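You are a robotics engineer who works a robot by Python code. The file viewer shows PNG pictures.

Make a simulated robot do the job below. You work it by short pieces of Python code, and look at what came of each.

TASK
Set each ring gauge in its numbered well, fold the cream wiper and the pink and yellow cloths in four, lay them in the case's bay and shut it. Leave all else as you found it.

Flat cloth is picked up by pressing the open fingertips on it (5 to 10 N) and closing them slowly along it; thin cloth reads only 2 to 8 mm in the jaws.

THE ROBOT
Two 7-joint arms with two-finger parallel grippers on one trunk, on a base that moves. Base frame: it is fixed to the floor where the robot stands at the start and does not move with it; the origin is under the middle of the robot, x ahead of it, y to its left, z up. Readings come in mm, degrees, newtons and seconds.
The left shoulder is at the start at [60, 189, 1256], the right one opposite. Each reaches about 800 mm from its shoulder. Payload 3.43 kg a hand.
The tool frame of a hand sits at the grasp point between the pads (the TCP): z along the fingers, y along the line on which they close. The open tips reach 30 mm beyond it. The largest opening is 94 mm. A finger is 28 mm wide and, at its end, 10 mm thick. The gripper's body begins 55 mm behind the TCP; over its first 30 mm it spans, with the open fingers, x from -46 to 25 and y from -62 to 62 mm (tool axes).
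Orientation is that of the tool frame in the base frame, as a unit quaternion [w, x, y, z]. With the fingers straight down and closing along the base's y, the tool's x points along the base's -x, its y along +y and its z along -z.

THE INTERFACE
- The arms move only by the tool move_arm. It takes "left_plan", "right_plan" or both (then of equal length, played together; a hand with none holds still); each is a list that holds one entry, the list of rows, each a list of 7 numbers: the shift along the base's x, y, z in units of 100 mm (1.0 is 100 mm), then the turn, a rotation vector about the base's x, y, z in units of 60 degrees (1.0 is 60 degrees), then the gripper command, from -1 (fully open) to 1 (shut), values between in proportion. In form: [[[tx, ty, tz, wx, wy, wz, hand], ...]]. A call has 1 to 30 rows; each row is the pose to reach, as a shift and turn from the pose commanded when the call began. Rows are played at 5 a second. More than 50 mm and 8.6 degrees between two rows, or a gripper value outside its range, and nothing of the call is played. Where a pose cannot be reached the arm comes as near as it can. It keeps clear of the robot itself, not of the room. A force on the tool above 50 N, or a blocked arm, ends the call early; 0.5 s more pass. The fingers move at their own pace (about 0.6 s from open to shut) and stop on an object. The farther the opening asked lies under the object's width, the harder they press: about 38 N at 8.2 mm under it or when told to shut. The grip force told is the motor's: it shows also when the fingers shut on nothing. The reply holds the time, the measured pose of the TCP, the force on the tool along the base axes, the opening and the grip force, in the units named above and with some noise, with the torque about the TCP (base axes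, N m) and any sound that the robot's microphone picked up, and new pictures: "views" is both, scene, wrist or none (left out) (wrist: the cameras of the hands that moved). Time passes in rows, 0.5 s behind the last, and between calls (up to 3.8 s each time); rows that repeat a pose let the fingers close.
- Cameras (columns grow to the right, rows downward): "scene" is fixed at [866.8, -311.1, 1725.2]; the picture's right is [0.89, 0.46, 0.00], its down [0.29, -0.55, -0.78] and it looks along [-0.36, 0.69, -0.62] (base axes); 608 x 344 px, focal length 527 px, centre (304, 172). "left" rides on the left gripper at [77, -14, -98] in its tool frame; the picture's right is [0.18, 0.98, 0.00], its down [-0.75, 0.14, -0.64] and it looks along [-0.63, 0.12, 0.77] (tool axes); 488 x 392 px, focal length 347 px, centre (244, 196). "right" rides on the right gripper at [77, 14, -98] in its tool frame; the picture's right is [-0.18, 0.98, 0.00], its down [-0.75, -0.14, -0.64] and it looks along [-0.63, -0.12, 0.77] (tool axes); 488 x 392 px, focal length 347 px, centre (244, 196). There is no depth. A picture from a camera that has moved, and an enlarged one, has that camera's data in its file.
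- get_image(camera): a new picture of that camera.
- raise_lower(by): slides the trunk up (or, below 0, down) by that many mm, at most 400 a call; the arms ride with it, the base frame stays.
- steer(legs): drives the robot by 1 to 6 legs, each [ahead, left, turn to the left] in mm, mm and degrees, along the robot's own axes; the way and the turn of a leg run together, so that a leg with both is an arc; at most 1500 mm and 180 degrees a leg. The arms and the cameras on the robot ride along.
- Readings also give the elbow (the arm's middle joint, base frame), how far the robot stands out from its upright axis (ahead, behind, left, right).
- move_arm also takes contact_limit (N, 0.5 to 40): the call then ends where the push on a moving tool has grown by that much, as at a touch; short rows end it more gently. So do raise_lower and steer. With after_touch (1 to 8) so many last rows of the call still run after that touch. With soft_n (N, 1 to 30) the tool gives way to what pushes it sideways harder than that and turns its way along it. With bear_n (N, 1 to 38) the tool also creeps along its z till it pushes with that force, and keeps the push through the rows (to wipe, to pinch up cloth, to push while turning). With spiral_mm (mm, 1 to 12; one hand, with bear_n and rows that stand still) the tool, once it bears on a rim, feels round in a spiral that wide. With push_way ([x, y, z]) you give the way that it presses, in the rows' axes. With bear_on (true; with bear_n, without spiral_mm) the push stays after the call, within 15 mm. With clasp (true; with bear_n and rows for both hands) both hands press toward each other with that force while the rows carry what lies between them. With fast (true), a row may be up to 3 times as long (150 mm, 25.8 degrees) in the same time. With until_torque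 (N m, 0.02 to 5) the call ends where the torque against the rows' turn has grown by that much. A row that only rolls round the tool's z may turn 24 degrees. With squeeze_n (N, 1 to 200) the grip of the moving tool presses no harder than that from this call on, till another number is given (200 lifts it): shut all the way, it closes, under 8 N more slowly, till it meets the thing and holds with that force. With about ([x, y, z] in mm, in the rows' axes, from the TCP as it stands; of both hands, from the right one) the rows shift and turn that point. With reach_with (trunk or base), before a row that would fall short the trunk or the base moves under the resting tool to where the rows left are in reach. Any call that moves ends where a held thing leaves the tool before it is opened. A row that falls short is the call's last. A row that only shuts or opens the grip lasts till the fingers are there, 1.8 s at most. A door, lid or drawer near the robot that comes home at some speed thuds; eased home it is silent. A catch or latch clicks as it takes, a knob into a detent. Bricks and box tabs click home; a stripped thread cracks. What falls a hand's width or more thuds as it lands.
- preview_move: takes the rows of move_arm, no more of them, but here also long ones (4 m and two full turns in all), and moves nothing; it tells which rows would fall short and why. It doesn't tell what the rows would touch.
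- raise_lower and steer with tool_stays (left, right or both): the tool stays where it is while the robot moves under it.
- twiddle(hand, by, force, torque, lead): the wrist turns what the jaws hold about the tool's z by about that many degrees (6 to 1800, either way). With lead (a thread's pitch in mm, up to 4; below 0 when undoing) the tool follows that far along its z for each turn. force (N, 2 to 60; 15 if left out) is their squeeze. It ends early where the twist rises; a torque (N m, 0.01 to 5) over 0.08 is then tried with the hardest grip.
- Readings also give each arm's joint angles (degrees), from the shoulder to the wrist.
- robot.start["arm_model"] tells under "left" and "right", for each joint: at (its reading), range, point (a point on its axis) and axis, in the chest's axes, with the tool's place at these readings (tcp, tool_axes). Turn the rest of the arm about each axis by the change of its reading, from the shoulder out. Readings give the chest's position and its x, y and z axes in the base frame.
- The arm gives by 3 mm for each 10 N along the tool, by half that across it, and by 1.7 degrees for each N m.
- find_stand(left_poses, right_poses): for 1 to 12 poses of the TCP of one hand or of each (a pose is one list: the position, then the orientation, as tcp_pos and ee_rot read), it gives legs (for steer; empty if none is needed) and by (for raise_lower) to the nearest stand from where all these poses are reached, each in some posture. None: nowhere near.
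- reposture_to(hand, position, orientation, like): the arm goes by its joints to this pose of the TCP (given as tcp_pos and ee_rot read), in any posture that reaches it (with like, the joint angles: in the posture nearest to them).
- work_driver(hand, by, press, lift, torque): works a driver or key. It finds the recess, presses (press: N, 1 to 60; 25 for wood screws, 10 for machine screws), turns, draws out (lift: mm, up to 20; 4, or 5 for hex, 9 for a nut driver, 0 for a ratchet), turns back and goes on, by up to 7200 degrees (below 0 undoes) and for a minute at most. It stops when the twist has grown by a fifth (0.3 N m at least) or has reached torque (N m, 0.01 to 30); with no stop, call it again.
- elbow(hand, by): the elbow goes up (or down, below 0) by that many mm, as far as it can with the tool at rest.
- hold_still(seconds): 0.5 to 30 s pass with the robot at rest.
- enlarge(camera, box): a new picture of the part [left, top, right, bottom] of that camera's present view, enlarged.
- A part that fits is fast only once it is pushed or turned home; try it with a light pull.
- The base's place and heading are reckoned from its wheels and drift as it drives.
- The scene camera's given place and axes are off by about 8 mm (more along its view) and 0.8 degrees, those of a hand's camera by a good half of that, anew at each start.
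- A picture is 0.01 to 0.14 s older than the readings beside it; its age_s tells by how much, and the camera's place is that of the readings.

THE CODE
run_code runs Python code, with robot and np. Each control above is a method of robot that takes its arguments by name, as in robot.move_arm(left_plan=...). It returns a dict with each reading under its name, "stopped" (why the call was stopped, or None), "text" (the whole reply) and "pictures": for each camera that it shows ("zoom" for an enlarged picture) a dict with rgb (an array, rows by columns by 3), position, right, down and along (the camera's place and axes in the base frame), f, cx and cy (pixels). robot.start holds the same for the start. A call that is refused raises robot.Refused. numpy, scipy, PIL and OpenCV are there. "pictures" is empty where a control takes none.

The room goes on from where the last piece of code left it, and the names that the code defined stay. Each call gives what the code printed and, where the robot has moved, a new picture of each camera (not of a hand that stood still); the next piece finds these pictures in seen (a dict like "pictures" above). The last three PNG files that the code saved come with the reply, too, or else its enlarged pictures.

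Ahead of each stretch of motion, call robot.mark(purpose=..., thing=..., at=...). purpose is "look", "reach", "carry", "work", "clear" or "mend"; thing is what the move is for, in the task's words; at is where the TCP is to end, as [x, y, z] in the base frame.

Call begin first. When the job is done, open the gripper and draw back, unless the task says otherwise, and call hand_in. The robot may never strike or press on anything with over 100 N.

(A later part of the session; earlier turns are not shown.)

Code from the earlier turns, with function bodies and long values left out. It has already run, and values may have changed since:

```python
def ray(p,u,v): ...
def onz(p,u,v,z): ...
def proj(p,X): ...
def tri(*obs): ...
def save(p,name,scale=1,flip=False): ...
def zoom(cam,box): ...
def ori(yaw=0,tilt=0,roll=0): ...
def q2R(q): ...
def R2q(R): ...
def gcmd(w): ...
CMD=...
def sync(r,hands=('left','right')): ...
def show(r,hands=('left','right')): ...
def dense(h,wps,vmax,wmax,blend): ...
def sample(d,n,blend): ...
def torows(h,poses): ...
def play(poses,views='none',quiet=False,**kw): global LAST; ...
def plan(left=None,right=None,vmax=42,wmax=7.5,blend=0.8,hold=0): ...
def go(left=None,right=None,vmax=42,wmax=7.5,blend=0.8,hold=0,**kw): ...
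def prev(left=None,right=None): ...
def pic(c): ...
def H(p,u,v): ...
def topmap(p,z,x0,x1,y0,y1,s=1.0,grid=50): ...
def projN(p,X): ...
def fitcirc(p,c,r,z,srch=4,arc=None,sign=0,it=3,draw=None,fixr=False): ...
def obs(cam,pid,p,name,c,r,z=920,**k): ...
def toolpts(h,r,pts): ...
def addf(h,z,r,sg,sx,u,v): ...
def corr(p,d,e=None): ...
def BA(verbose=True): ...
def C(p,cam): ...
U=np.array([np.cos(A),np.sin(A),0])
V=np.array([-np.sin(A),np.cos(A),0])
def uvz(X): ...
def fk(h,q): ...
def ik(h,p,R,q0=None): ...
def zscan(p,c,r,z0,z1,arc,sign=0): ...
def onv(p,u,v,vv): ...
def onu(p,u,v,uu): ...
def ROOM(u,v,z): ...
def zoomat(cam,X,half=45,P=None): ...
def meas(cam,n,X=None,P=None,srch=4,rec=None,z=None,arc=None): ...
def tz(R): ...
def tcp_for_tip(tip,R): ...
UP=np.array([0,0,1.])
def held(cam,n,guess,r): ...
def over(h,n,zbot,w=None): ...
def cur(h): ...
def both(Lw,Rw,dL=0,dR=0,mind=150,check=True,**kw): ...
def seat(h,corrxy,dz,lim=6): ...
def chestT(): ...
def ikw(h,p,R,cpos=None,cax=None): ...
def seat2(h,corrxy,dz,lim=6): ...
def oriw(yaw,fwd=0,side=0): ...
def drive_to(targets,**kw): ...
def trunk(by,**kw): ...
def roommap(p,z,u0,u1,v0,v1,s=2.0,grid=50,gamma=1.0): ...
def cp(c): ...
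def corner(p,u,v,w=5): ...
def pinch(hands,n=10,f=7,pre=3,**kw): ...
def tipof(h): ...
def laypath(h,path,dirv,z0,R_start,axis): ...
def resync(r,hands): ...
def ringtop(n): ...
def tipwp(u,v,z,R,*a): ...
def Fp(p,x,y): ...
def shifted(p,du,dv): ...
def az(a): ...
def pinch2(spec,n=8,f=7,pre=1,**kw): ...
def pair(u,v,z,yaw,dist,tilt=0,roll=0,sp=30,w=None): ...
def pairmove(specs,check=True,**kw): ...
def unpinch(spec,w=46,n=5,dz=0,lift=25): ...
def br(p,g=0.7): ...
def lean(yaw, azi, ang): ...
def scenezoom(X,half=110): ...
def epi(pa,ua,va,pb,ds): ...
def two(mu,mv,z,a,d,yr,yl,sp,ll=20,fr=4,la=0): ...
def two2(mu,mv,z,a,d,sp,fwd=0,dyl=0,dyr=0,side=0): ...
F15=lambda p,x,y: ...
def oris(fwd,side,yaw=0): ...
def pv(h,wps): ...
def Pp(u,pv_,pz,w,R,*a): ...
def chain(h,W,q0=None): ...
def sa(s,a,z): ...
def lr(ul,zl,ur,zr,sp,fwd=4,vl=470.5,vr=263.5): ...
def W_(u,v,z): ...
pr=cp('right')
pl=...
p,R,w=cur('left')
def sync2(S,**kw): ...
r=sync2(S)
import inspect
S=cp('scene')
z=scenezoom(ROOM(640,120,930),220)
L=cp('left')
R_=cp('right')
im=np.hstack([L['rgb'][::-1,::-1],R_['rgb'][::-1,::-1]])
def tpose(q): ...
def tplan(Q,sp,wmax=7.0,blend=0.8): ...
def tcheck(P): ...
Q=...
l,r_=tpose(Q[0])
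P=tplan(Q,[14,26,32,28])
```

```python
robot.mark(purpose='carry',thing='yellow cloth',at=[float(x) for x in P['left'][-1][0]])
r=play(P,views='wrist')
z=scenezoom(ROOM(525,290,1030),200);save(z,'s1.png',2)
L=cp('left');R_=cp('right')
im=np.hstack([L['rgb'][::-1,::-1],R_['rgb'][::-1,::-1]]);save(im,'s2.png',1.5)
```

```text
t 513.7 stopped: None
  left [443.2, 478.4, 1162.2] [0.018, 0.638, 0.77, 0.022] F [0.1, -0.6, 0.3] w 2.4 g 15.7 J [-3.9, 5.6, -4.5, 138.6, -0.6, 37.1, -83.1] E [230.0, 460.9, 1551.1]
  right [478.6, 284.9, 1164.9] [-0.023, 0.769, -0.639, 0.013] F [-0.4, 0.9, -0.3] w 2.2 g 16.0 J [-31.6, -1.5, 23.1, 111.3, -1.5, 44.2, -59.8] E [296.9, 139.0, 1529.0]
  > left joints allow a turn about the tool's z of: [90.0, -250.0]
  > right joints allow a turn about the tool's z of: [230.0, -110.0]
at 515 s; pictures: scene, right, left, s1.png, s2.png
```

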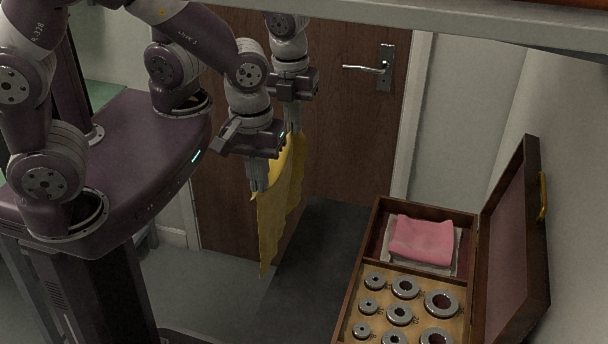

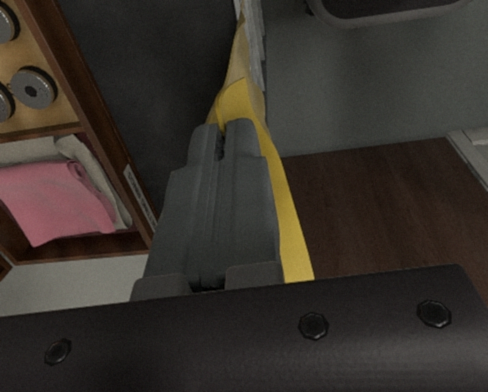

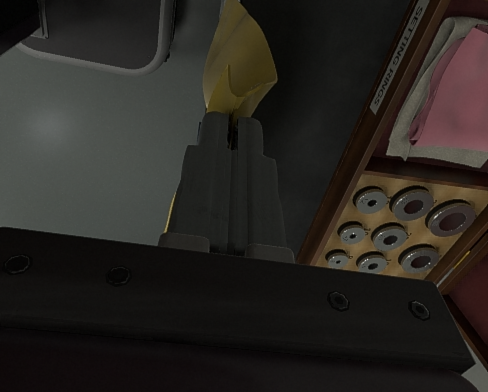

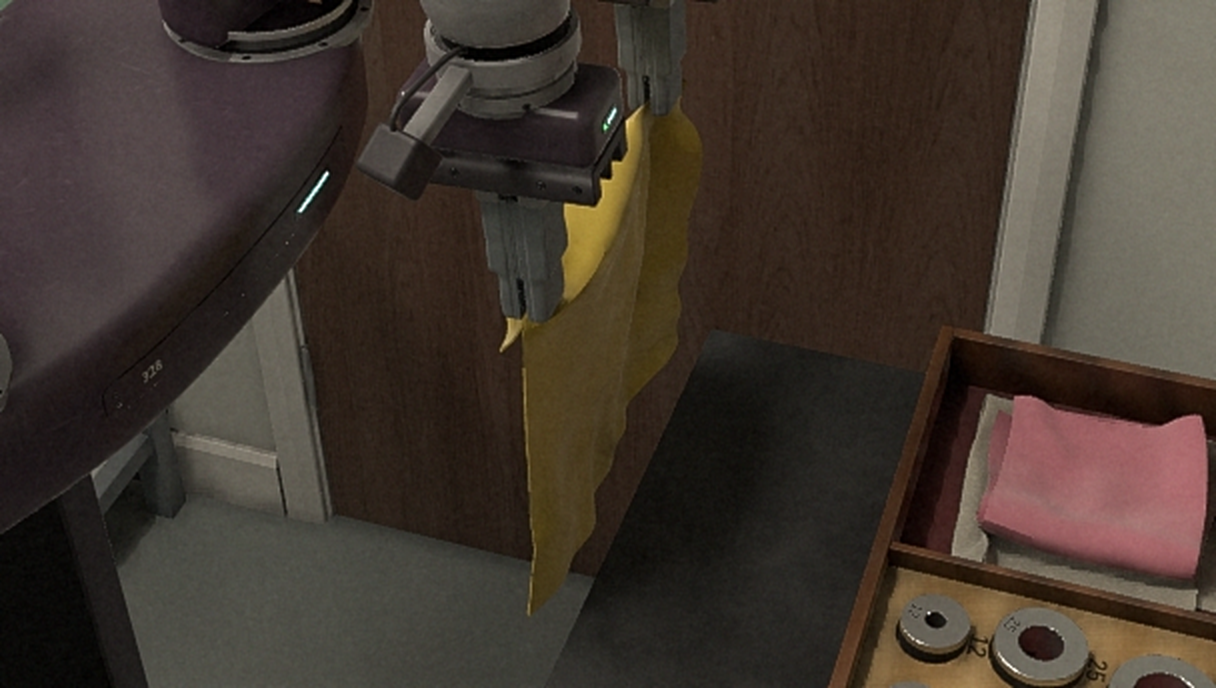

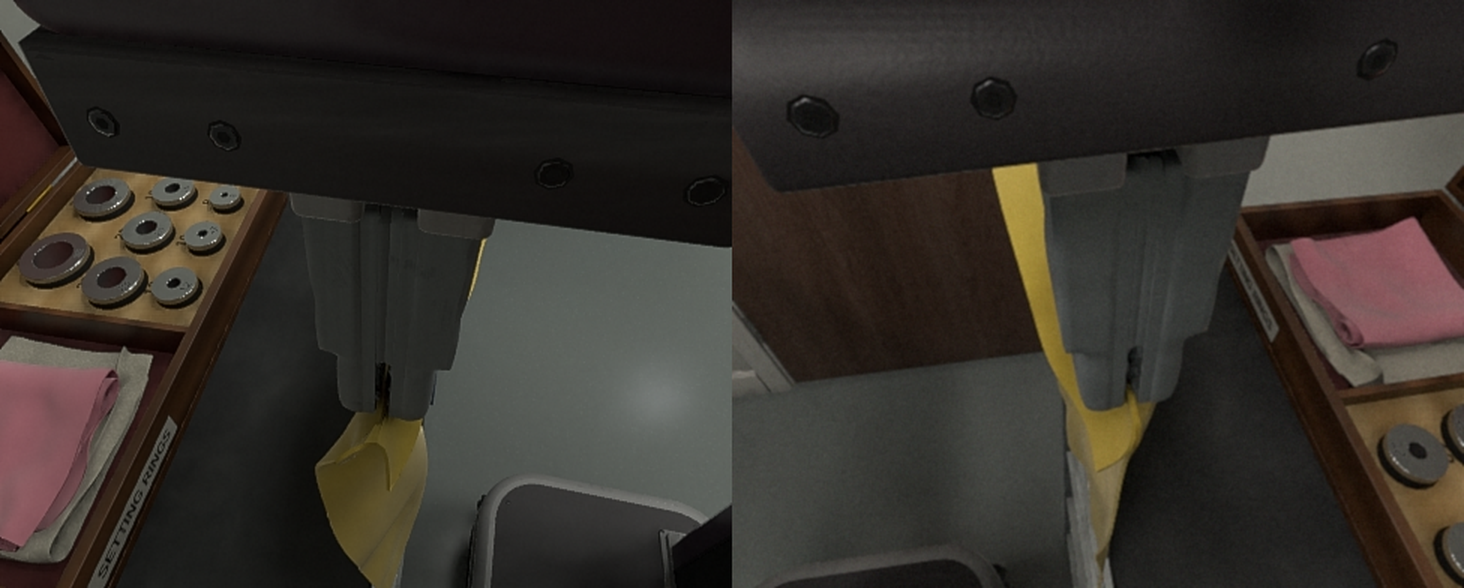

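```python
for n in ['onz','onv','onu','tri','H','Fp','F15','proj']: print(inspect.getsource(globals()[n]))
for nm,xy,v in [('bottom right',(531,614),178),('top right',(524,322),178),('stub',(502,350),178)]:
    print(nm,onv(z,(xy[0]/2,xy[1]/2),v) if True else 0)
print(uvz(tipof('left')),uvz(tipof('right')))
print(2*np.array(proj(z,tipof('right'))),2*np.array(proj(z,tipof('left'))))
```

```text
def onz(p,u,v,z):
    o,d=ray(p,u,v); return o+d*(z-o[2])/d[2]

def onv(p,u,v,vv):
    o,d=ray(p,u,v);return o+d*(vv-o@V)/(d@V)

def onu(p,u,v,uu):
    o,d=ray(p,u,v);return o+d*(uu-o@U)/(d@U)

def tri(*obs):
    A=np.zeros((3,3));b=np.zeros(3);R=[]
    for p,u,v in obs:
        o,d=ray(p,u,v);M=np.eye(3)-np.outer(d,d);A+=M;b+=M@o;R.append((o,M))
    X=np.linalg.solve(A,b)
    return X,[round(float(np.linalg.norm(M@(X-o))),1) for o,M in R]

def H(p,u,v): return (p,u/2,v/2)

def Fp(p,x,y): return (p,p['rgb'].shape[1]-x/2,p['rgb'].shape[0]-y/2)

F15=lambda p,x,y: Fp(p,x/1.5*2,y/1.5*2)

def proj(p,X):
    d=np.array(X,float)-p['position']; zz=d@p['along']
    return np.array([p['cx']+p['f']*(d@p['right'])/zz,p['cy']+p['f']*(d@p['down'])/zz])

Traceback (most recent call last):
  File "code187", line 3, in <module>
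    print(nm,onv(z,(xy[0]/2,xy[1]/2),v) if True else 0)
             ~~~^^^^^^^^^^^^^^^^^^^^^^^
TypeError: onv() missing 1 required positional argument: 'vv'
at 515 s; pictures: none, as the robot has not moved
```

```python
for nm,xy,v in [('bottom right',(531,614),178),('top right',(524,322),178),('stub',(502,350),178),('left top',(700,160),410),('left bottom',(676,345),410)]:
    print(nm,uvz(onv(*H(z,*xy),v)),uvz(onu(*H(z,*xy),525)))
print(uvz(tipof('left')),uvz(tipof('right')))
print(2*np.array(proj(z,tipof('right'))),2*np.array(proj(z,tipof('left'))))
z2=scenezoom(ROOM(525,300,1050),130);save(br(z2,0.7),'s1.png',2)
```

```text
bottom right [514.89 178.   914.14] [525.   155.62 942.84]
top right [ 522.07  178.   1137.54] [ 525.    171.35 1143.75]
stub [ 508.94  178.   1115.32] [ 525.    143.15 1149.04]
left top [ 543.31  410.   1083.82] [ 525.    471.3  1038.09]
left bottom [528.5  410.   929.66] [525.   421.09 919.42]
[ 525.   387.5 1135. ] [ 525.   192.5 1135. ]
[540.07 309.13] [659.76 104.45]
at 515 s; pictures: s1.png
```

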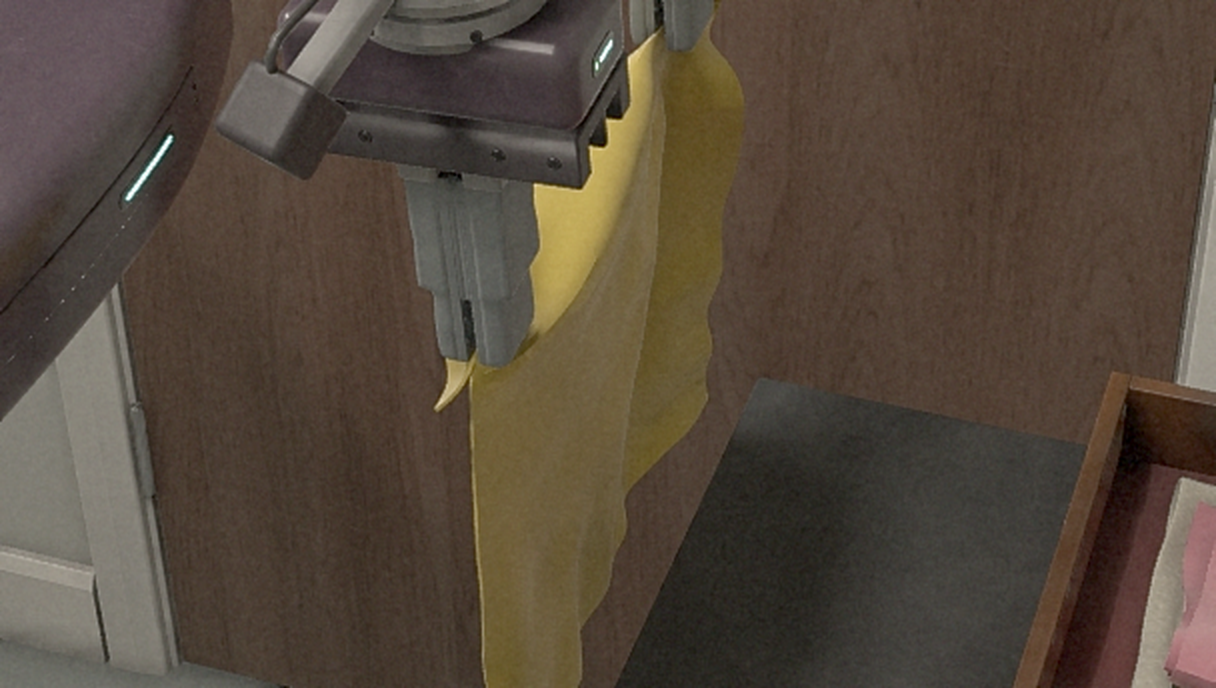

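```python
p,R,w=cur('left')
robot.mark(purpose='work',thing='yellow cloth',at=[float(x) for x in p+V*10])
r=play({'left':[(p+V*k,R,w) for k in (2,4,6,8,10,12)]},contact_limit=1.3)
print(uvz(tipof('left')),uvz(tipof('right')),r['right_ft_force'],r['right_gripper_width'])
z2=scenezoom(ROOM(525,300,1030),150);save(br(z2,0.7),'s1.png',2)
```

```text
t 516.6 stopped: stopped in row 4 (left hand): the force on the tool changed by as much as was asked; the commanded pose now lies on the row's line, as far along as the tool got
  left [442.1, 483.1, 1161.9] [0.018, 0.637, 0.77, 0.022] F [0.4, -1.3, 0.1] w 2.4 g 15.8 J [-2.9, 5.4, -4.4, 138.6, -0.5, 37.1, -84.1] E [228.8, 462.0, 1551.0]
  > left joints allow a turn about the tool's z of: [80.0, -250.0]
  > stopped in row 4 (left hand): the force on the tool changed by as much as was asked; the commanded pose now lies on the row's line, as far along as the tool got
[ 524.44  394.46 1131.95] [ 525.   192.5 1135. ] [-0.6, 1.7, 0.1] 2.2
at 517 s; pictures: scene, left, s1.png
```

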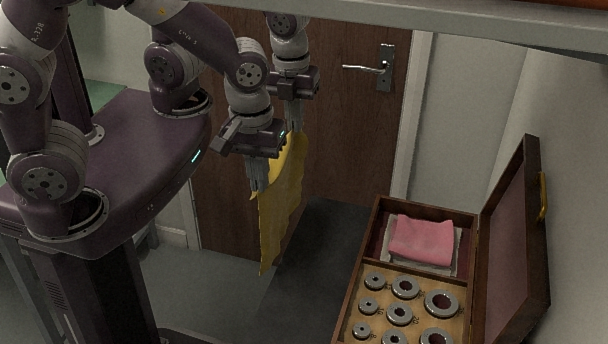

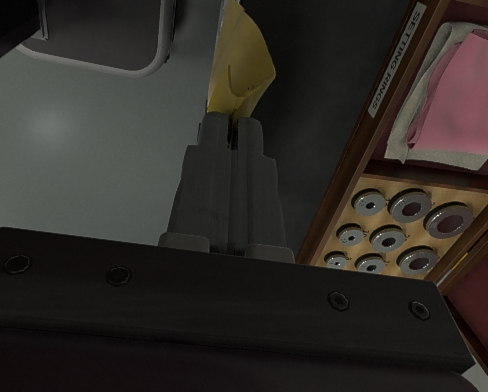

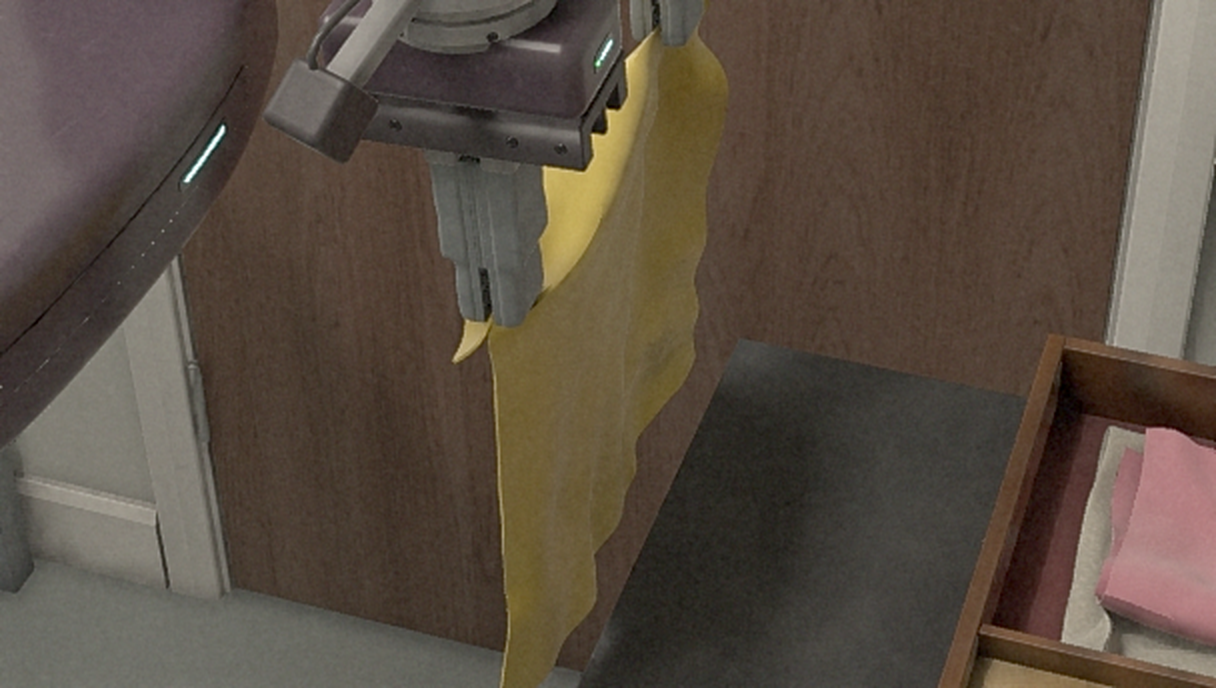

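```python
lt,rt=uvz(tipof('left')),uvz(tipof('right'));m=(lt+rt)/2;D=200;vc=322
a0=np.degrees(np.arctan2(lt[1]-rt[1],lt[0]-rt[0]))
Q=[[m[0],m[1],m[2],a0,np.hypot(*(lt-rt)[:2]),3,3,0,0,lt[2]-rt[2]],
   [505,vc-6,1090,90,D,3,3,0,0,0],
   [520,vc,1045,90,D,3,3,0,0,0],
   [595,vc,1012,90,D,5,5,0,0,0],
   [672,vc,1005,90,D,8,8,0,0,0]]
P=tplan(Q,[18,16,18,16]);ok=tcheck(P)
assert ok
robot.mark(purpose='work',thing='yellow cloth',at=[float(x) for x in P['left'][-1][0]])
r=play(P,views='wrist')
z=scenezoom(ROOM(610,322,940),160);save(br(z,0.7),'s1.png',2)
L=cp('left');R_=cp('right')
save(roommap(z,901,500,720,170,480,2.5,50,0.7),'s2.png')
```

```text
17 gap [201, 201, 200, 200, 200, 200, 200, 199, 200, 199, 200, 200, 200, 200, 200, 200, 200]
every row is in reach
t 522.1 stopped: None
  left [580.0, 535.6, 1035.0] [0.044, 0.638, 0.767, 0.049] F [0.1, -0.6, 0.0] w 2.4 g 15.9 J [2.9, 36.6, 2.6, 112.4, 0.9, 20.7, -91.5] E [395.2, 500.1, 1460.9]
  right [615.7, 340.6, 1034.5] [-0.058, 0.768, -0.637, 0.039] F [-1.0, 0.5, 0.1] w 2.2 g 16.2 J [-26.7, 31.5, 25.4, 83.7, -4.8, 31.8, -61.9] E [422.9, 217.9, 1426.1]
  > left joints allow a turn about the tool's z of: [80.0, -260.0]
  > right joints allow a turn about the tool's z of: [230.0, -110.0]
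at 522 s; pictures: scene, right, left, s1.png, s2.png
```

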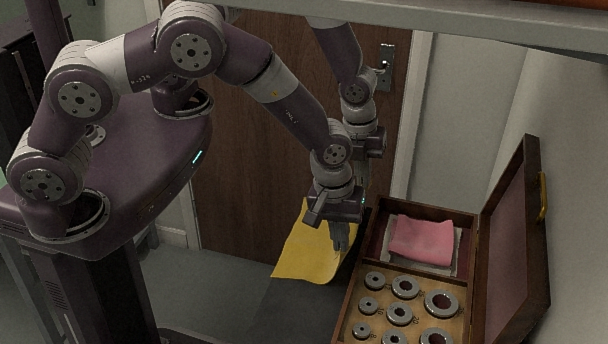

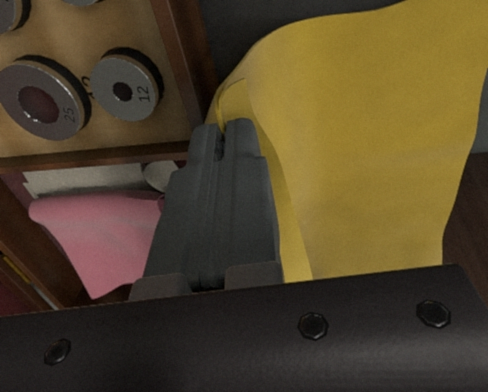

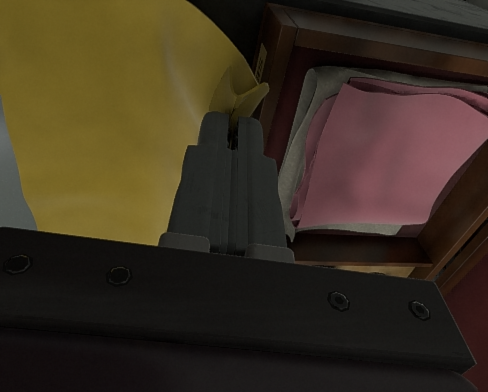

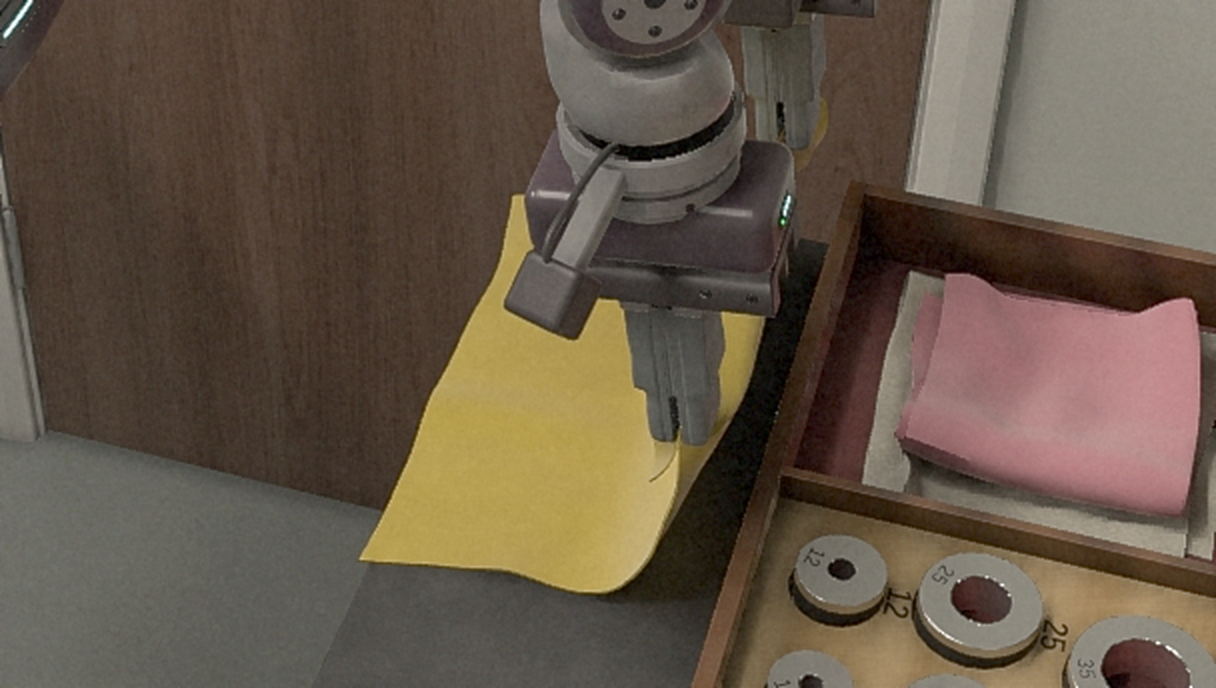

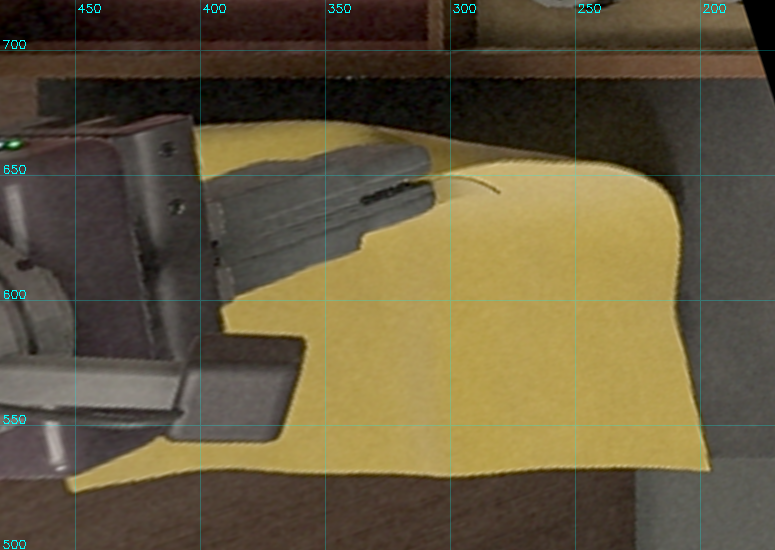

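```python
Q=[[672,vc,1005,90,D,8,8,0,0,0],
   [687,vc,1004,90,D,8,8,0,0,0],
   [682,vc,976,90,D,8,8,0,0,0],
   [640,vc,968,90,D,6,6,0,0,0],
   [608,vc,944,90,D,4,4,0,0,0],
   [592,vc,926,90,D,3,3,0,0,0]]
P=tplan(Q,[9,13,15,14,10],blend=0.5);ok=tcheck(P)
assert ok
robot.mark(purpose='work',thing='yellow cloth',at=[float(x) for x in P['left'][-1][0]])
r=play(P,views='wrist')
z=scenezoom(ROOM(610,322,920),130);save(br(z,0.7),'s1.png',2)
L=cp('left');R_=cp('right')
save(roommap(z,901,500,720,170,480,2.5,50,0.7),'s2.png')
im=np.hstack([L['rgb'][::-1,::-1],R_['rgb'][::-1,::-1]]);save(im,'s3.png',1.5)
```

```text
14 gap [200, 200, 200, 200, 200, 200, 200, 200, 200, 200, 200, 200, 200, 200]
every row is in reach
t 525.5 stopped: None
  left [503.1, 521.4, 956.0] [0.018, 0.641, 0.767, 0.02] F [0.5, -0.8, 0.2] w 2.4 g 16.3 J [3.0, 39.8, 12.0, 120.3, 1.9, 4.6, -92.7] E [420.0, 505.0, 1424.8]
  right [538.6, 326.1, 956.5] [-0.025, 0.771, -0.637, 0.014] F [-0.9, 1.1, 0.2] w 2.2 g 16.3 J [-30.6, 32.2, 34.0, 91.4, -2.9, 19.3, -59.4] E [421.1, 236.1, 1399.0]
  > left joints allow a turn about the tool's z of: [80.0, -270.0]
  > right joints allow a turn about the tool's z of: [230.0, -110.0]
at 525 s; pictures: scene, right, left, s1.png, s2.png, s3.png
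```

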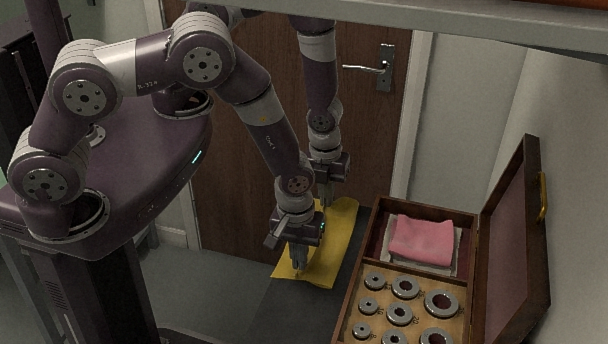

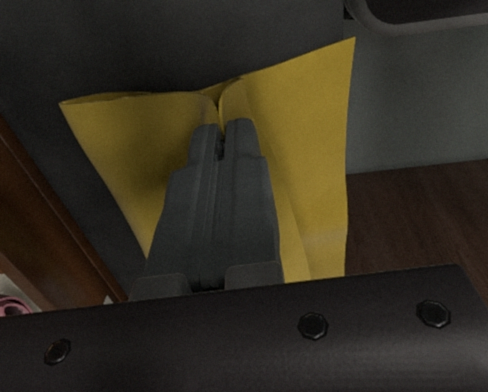

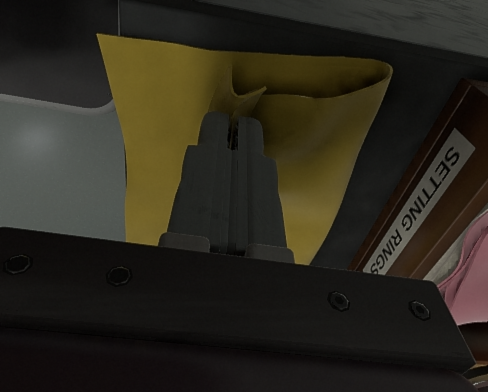

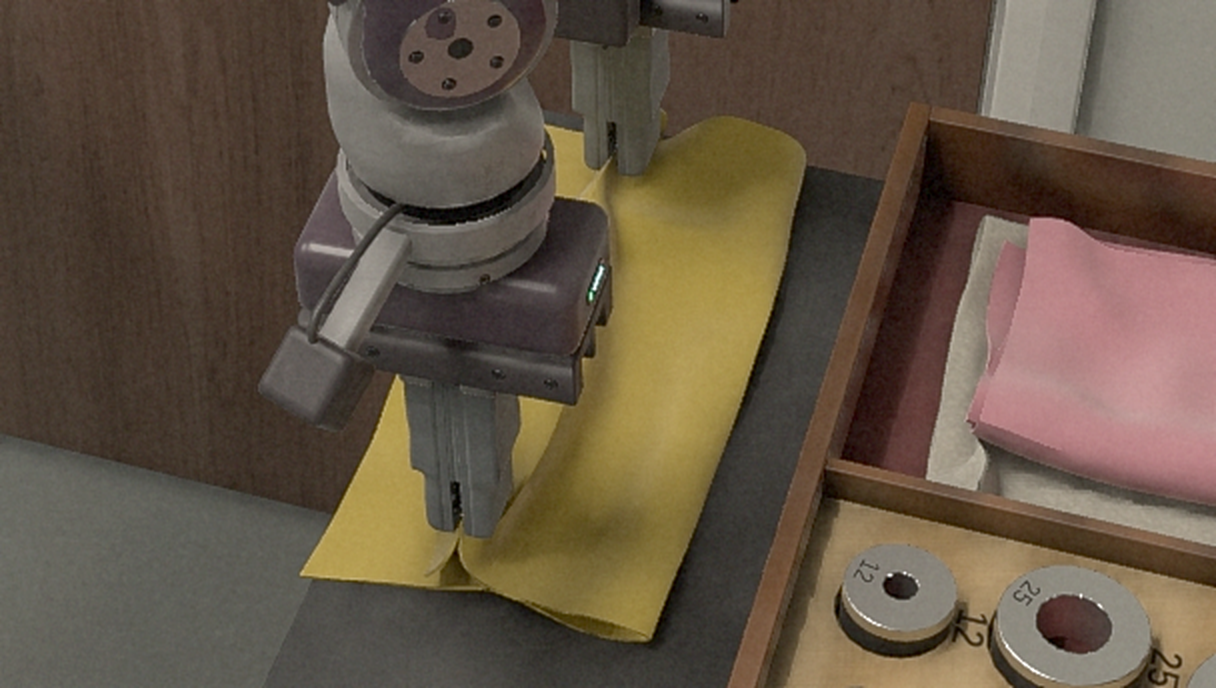

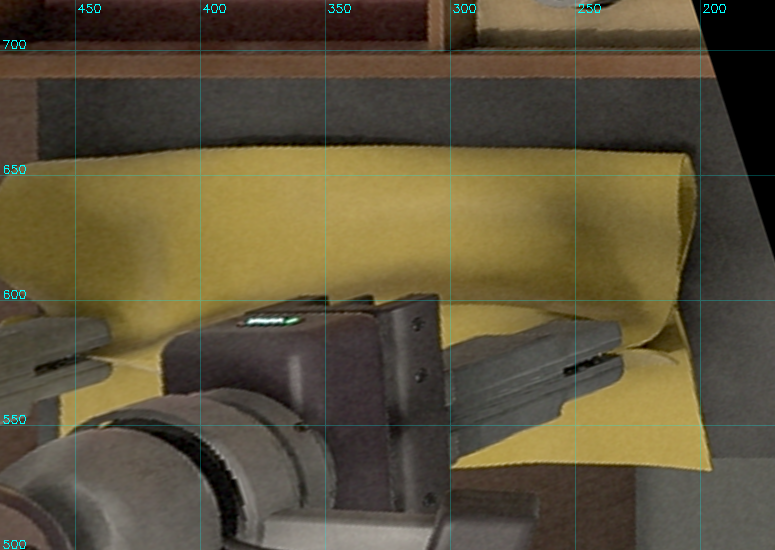

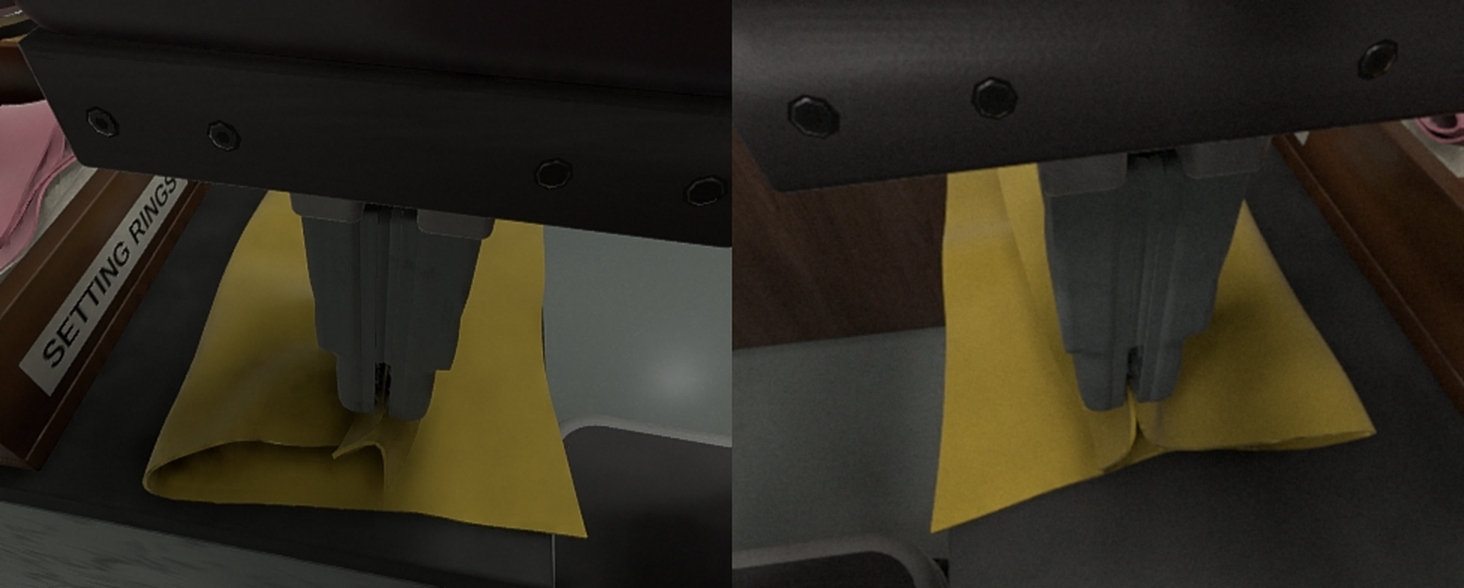

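```python
Q=[[592,vc,926,90,D,3,3,0,0,0],
   [586,vc,931,90,D,2,2,0,0,0],
   [574,vc,930,90,D,0,0,0,0,0],
   [574,vc,921,90,D,0,0,0,0,0],
   [584,vc,909,90,D,0,0,0,0,0]]
P=tplan(Q,[8,8,7,7],blend=0.4);ok=tcheck(P)
assert ok
robot.mark(purpose='work',thing='yellow cloth',at=[float(x) for x in P['left'][-1][0]])
r=play(P,views='none')
z=scenezoom(ROOM(610,322,920),130);save(br(z,0.7),'s1.png',2)
L=cp('left');R_=cp('right')
save(roommap(z,901,500,720,170,480,2.5,50,0.7),'s2.png')
im=np.hstack([L['rgb'][::-1,::-1],R_['rgb'][::-1,::-1]]);save(br(dict(rgb=im),0.7),'s3.png',1.5)
```

```text
8 gap [200, 200, 200, 200, 199, 200, 200, 200]
every row is in reach
t 527.6 stopped: None
  left [496.9, 519.7, 939.1] [-0.001, 0.639, 0.769, -0.001] F [0.4, -1.4, 0.6] w 2.4 g 16.2 J [2.8, 43.1, 12.4, 117.9, -0.6, 6.8, -89.8] E [431.0, 506.0, 1410.1]
  right [532.9, 324.8, 938.8] [-0.004, 0.769, -0.639, -0.003] F [-0.7, 1.9, 0.4] w 2.2 g 16.1 J [-30.3, 35.6, 33.9, 89.3, 1.3, 20.7, -63.3] E [429.0, 241.2, 1384.1]
  > left joints allow a turn about the tool's z of: [80.0, -270.0]
  > right joints allow a turn about the tool's z of: [230.0, -100.0]
at 528 s; pictures: scene, right, left, s1.png, s2.png, s3.png
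```

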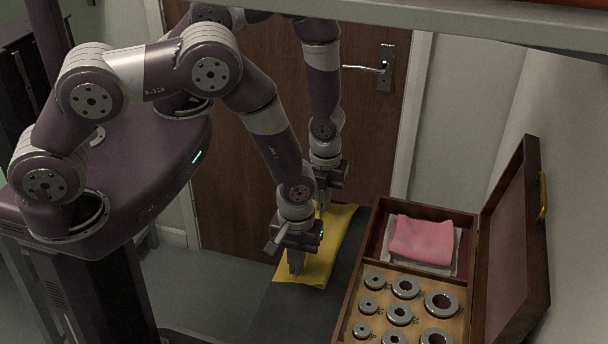

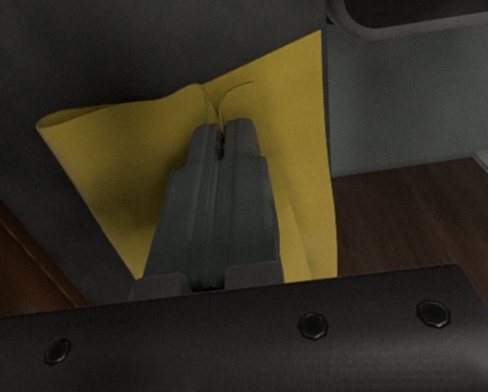

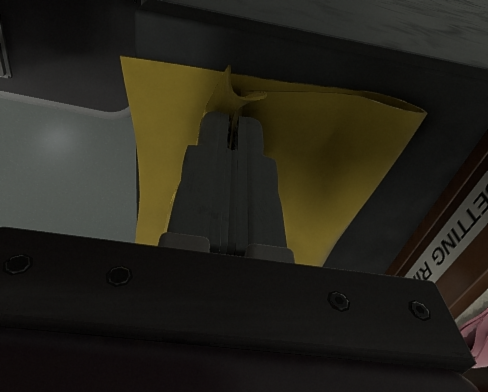

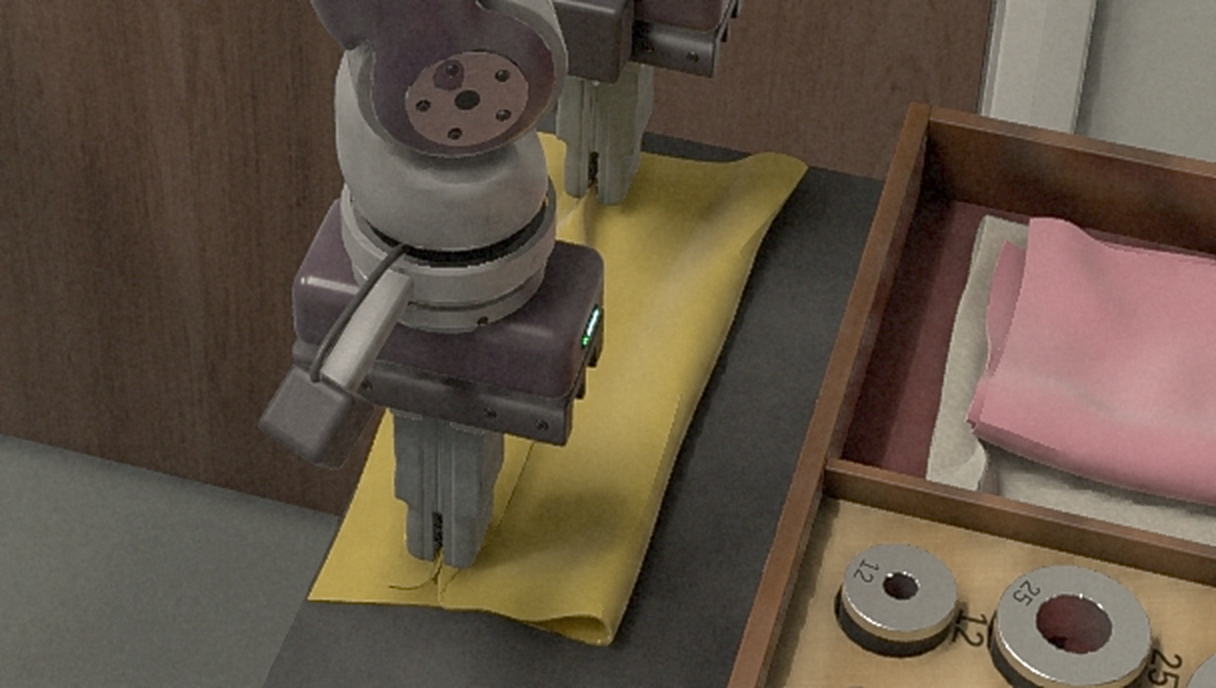

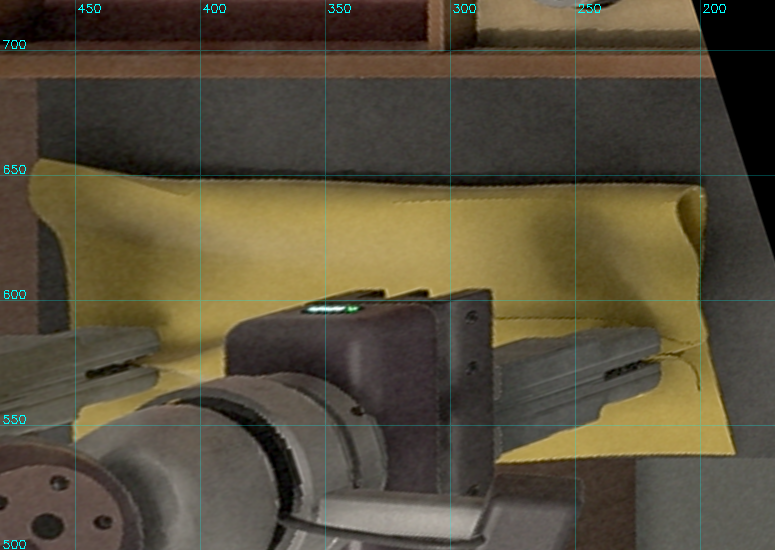

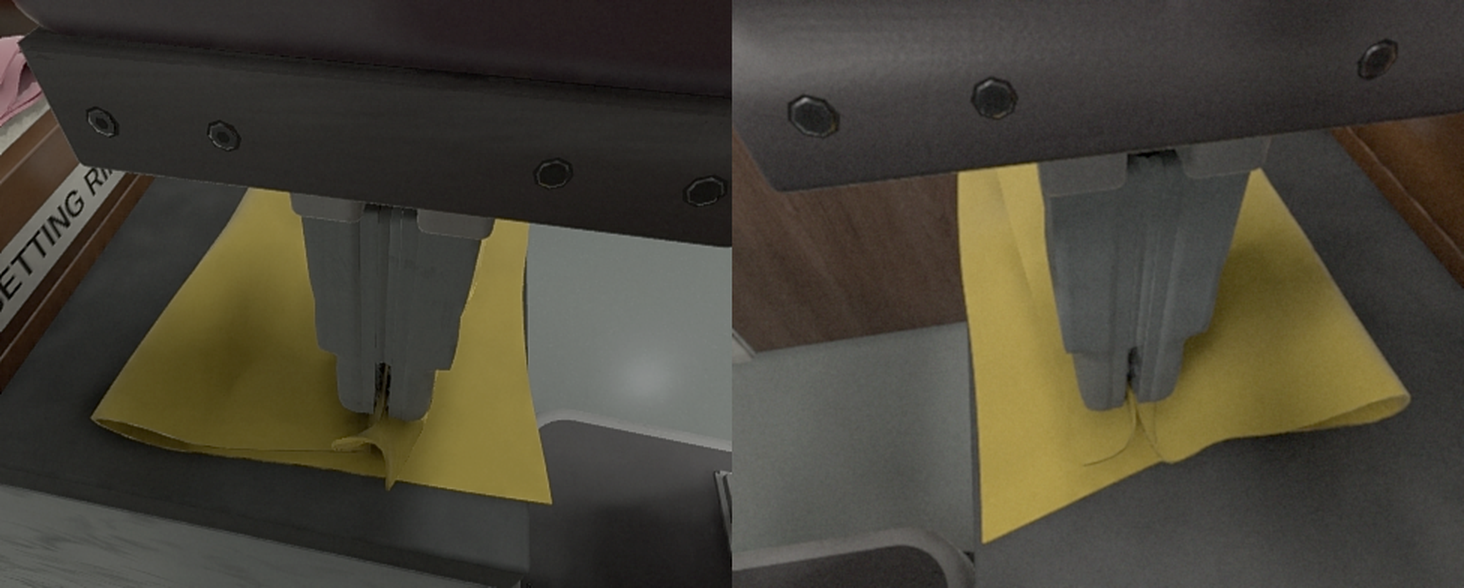

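```python
ps={}
for h in ('left','right'):
    p,R,_=cur(h)
    ps[h]=[(p+U*4+UP*1,R,0),(p+U*7+UP*2,R,0),(p+U*7+UP*2,R,16),(p+U*7+UP*3,R,32),(p+U*7+UP*5,R,44),(p+U*7+UP*16,R,46),(p+U*7+UP*36,R,46),(p+U*7+UP*52,R,46)]
robot.mark(purpose='clear',thing='yellow cloth',at=[float(x) for x in ps['left'][-1][0]])
r=play(ps,views='none')
z=scenezoom(ROOM(610,322,920),130);save(br(z,0.7),'s1.png',2)
L=cp('left');R_=cp('right')
save(roommap(z,903,500,720,170,480,2.5,50,0.7),'s2.png')
im=np.hstack([L['rgb'][::-1,::-1],R_['rgb'][::-1,::-1]]);save(br(dict(rgb=im),0.7),'s3.png',1.5)
```

```text
t 529.7 stopped: None
  left [504.0, 521.7, 991.0] [-0.002, 0.64, 0.769, -0.003] F [0.2, 0.2, 0.1] w 46.6 g 0.1 J [3.0, 35.6, 9.3, 120.1, 0.3, 15.3, -91.0] E [402.1, 501.1, 1449.0]
  right [540.2, 325.8, 990.7] [-0.003, 0.769, -0.639, -0.004] F [-0.6, -0.5, -1.1] w 44.2 g 0.1 J [-29.6, 29.3, 30.9, 91.7, 1.2, 27.7, -63.8] E [415.1, 225.9, 1418.9]
  > left joints allow a turn about the tool's z of: [80.0, -260.0]
  > right joints allow a turn about the tool's z of: [230.0, -110.0]
at 530 s; pictures: scene, right, left, s1.png, s2.png, s3.png
```

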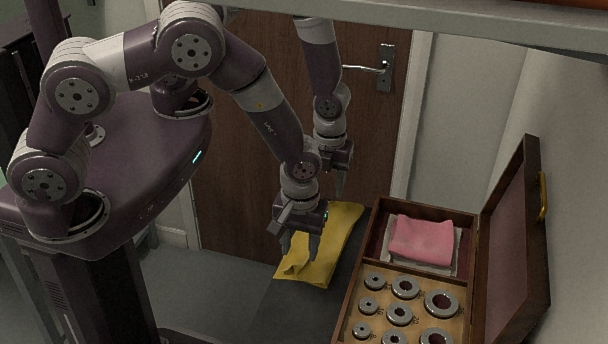

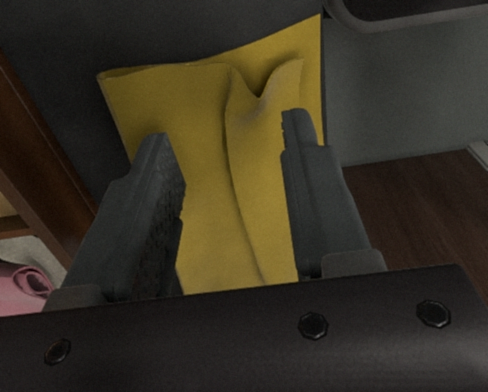

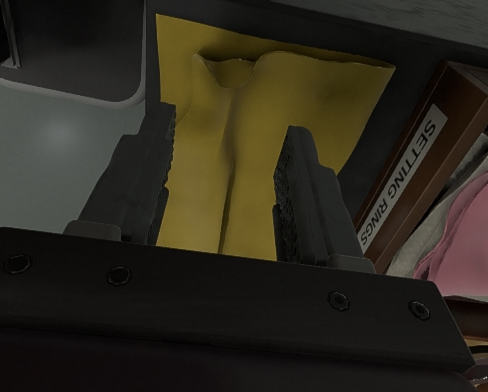

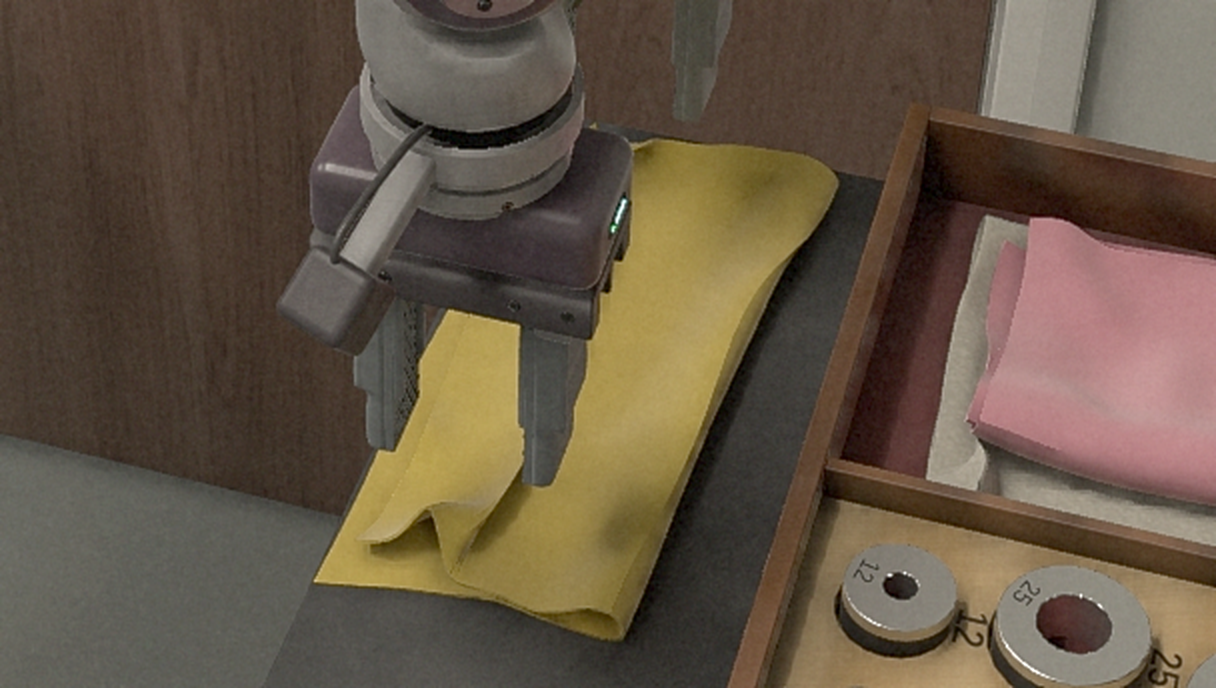

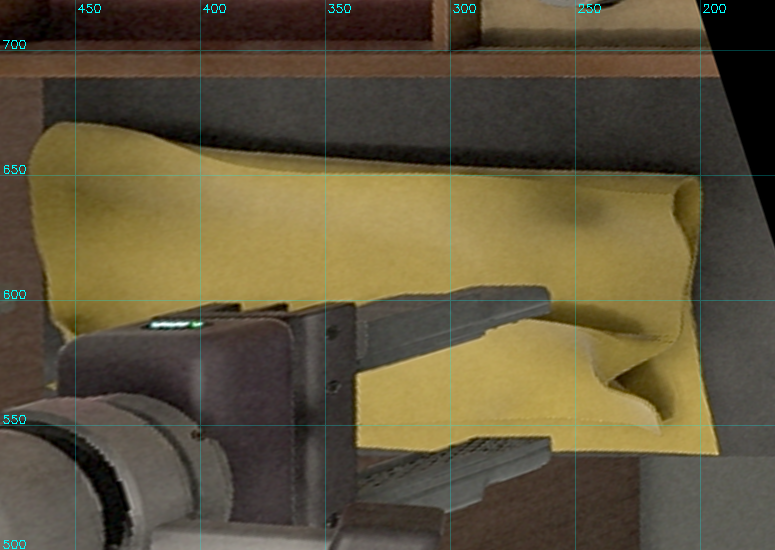

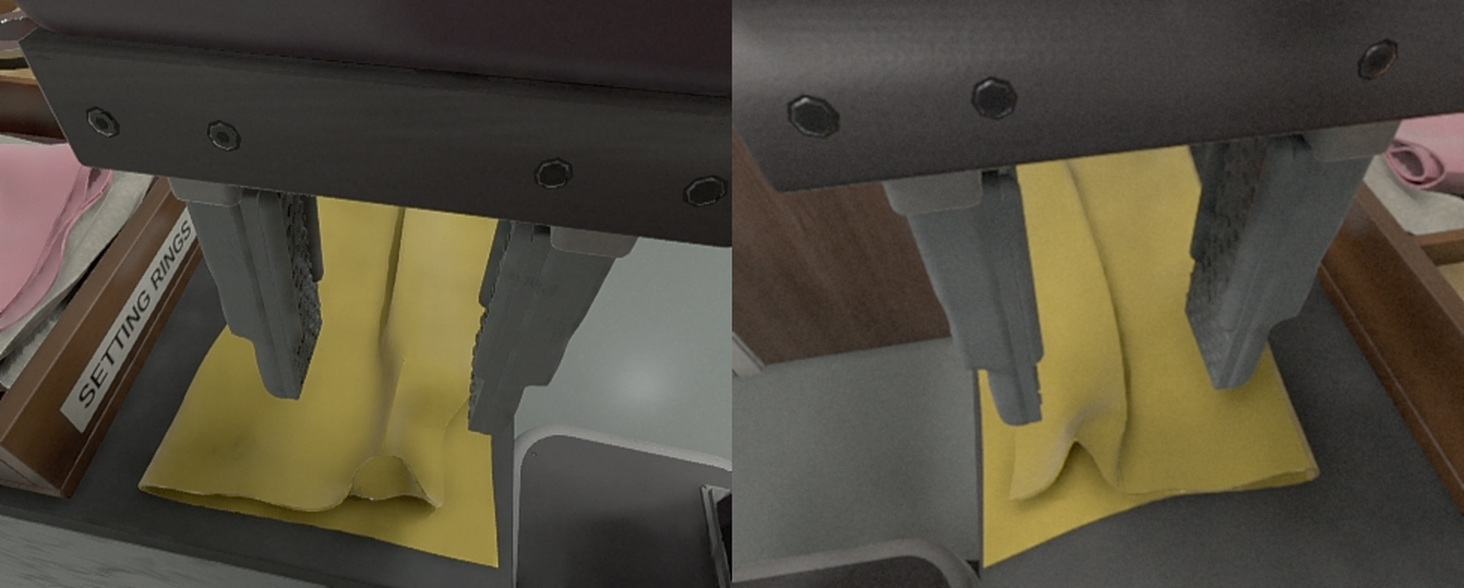

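```python
a=roommap(R_,905,510,690,180,360,3.5,20,0.7);b=roommap(L,905,510,690,300,480,3.5,20,0.6)
save(np.hstack([b,a]),'s1.png')
zr=C(zoom('right',[170,20,370,290]),'right');save(br(zr,0.7),'s2.png',2,flip=True)
zl=C(zoom('left',[140,10,340,260]),'left');save(br(zl,0.6),'s3.png',2,flip=True)
```

```text
at 530 s; pictures: s1.png, s2.png, s3.png
```

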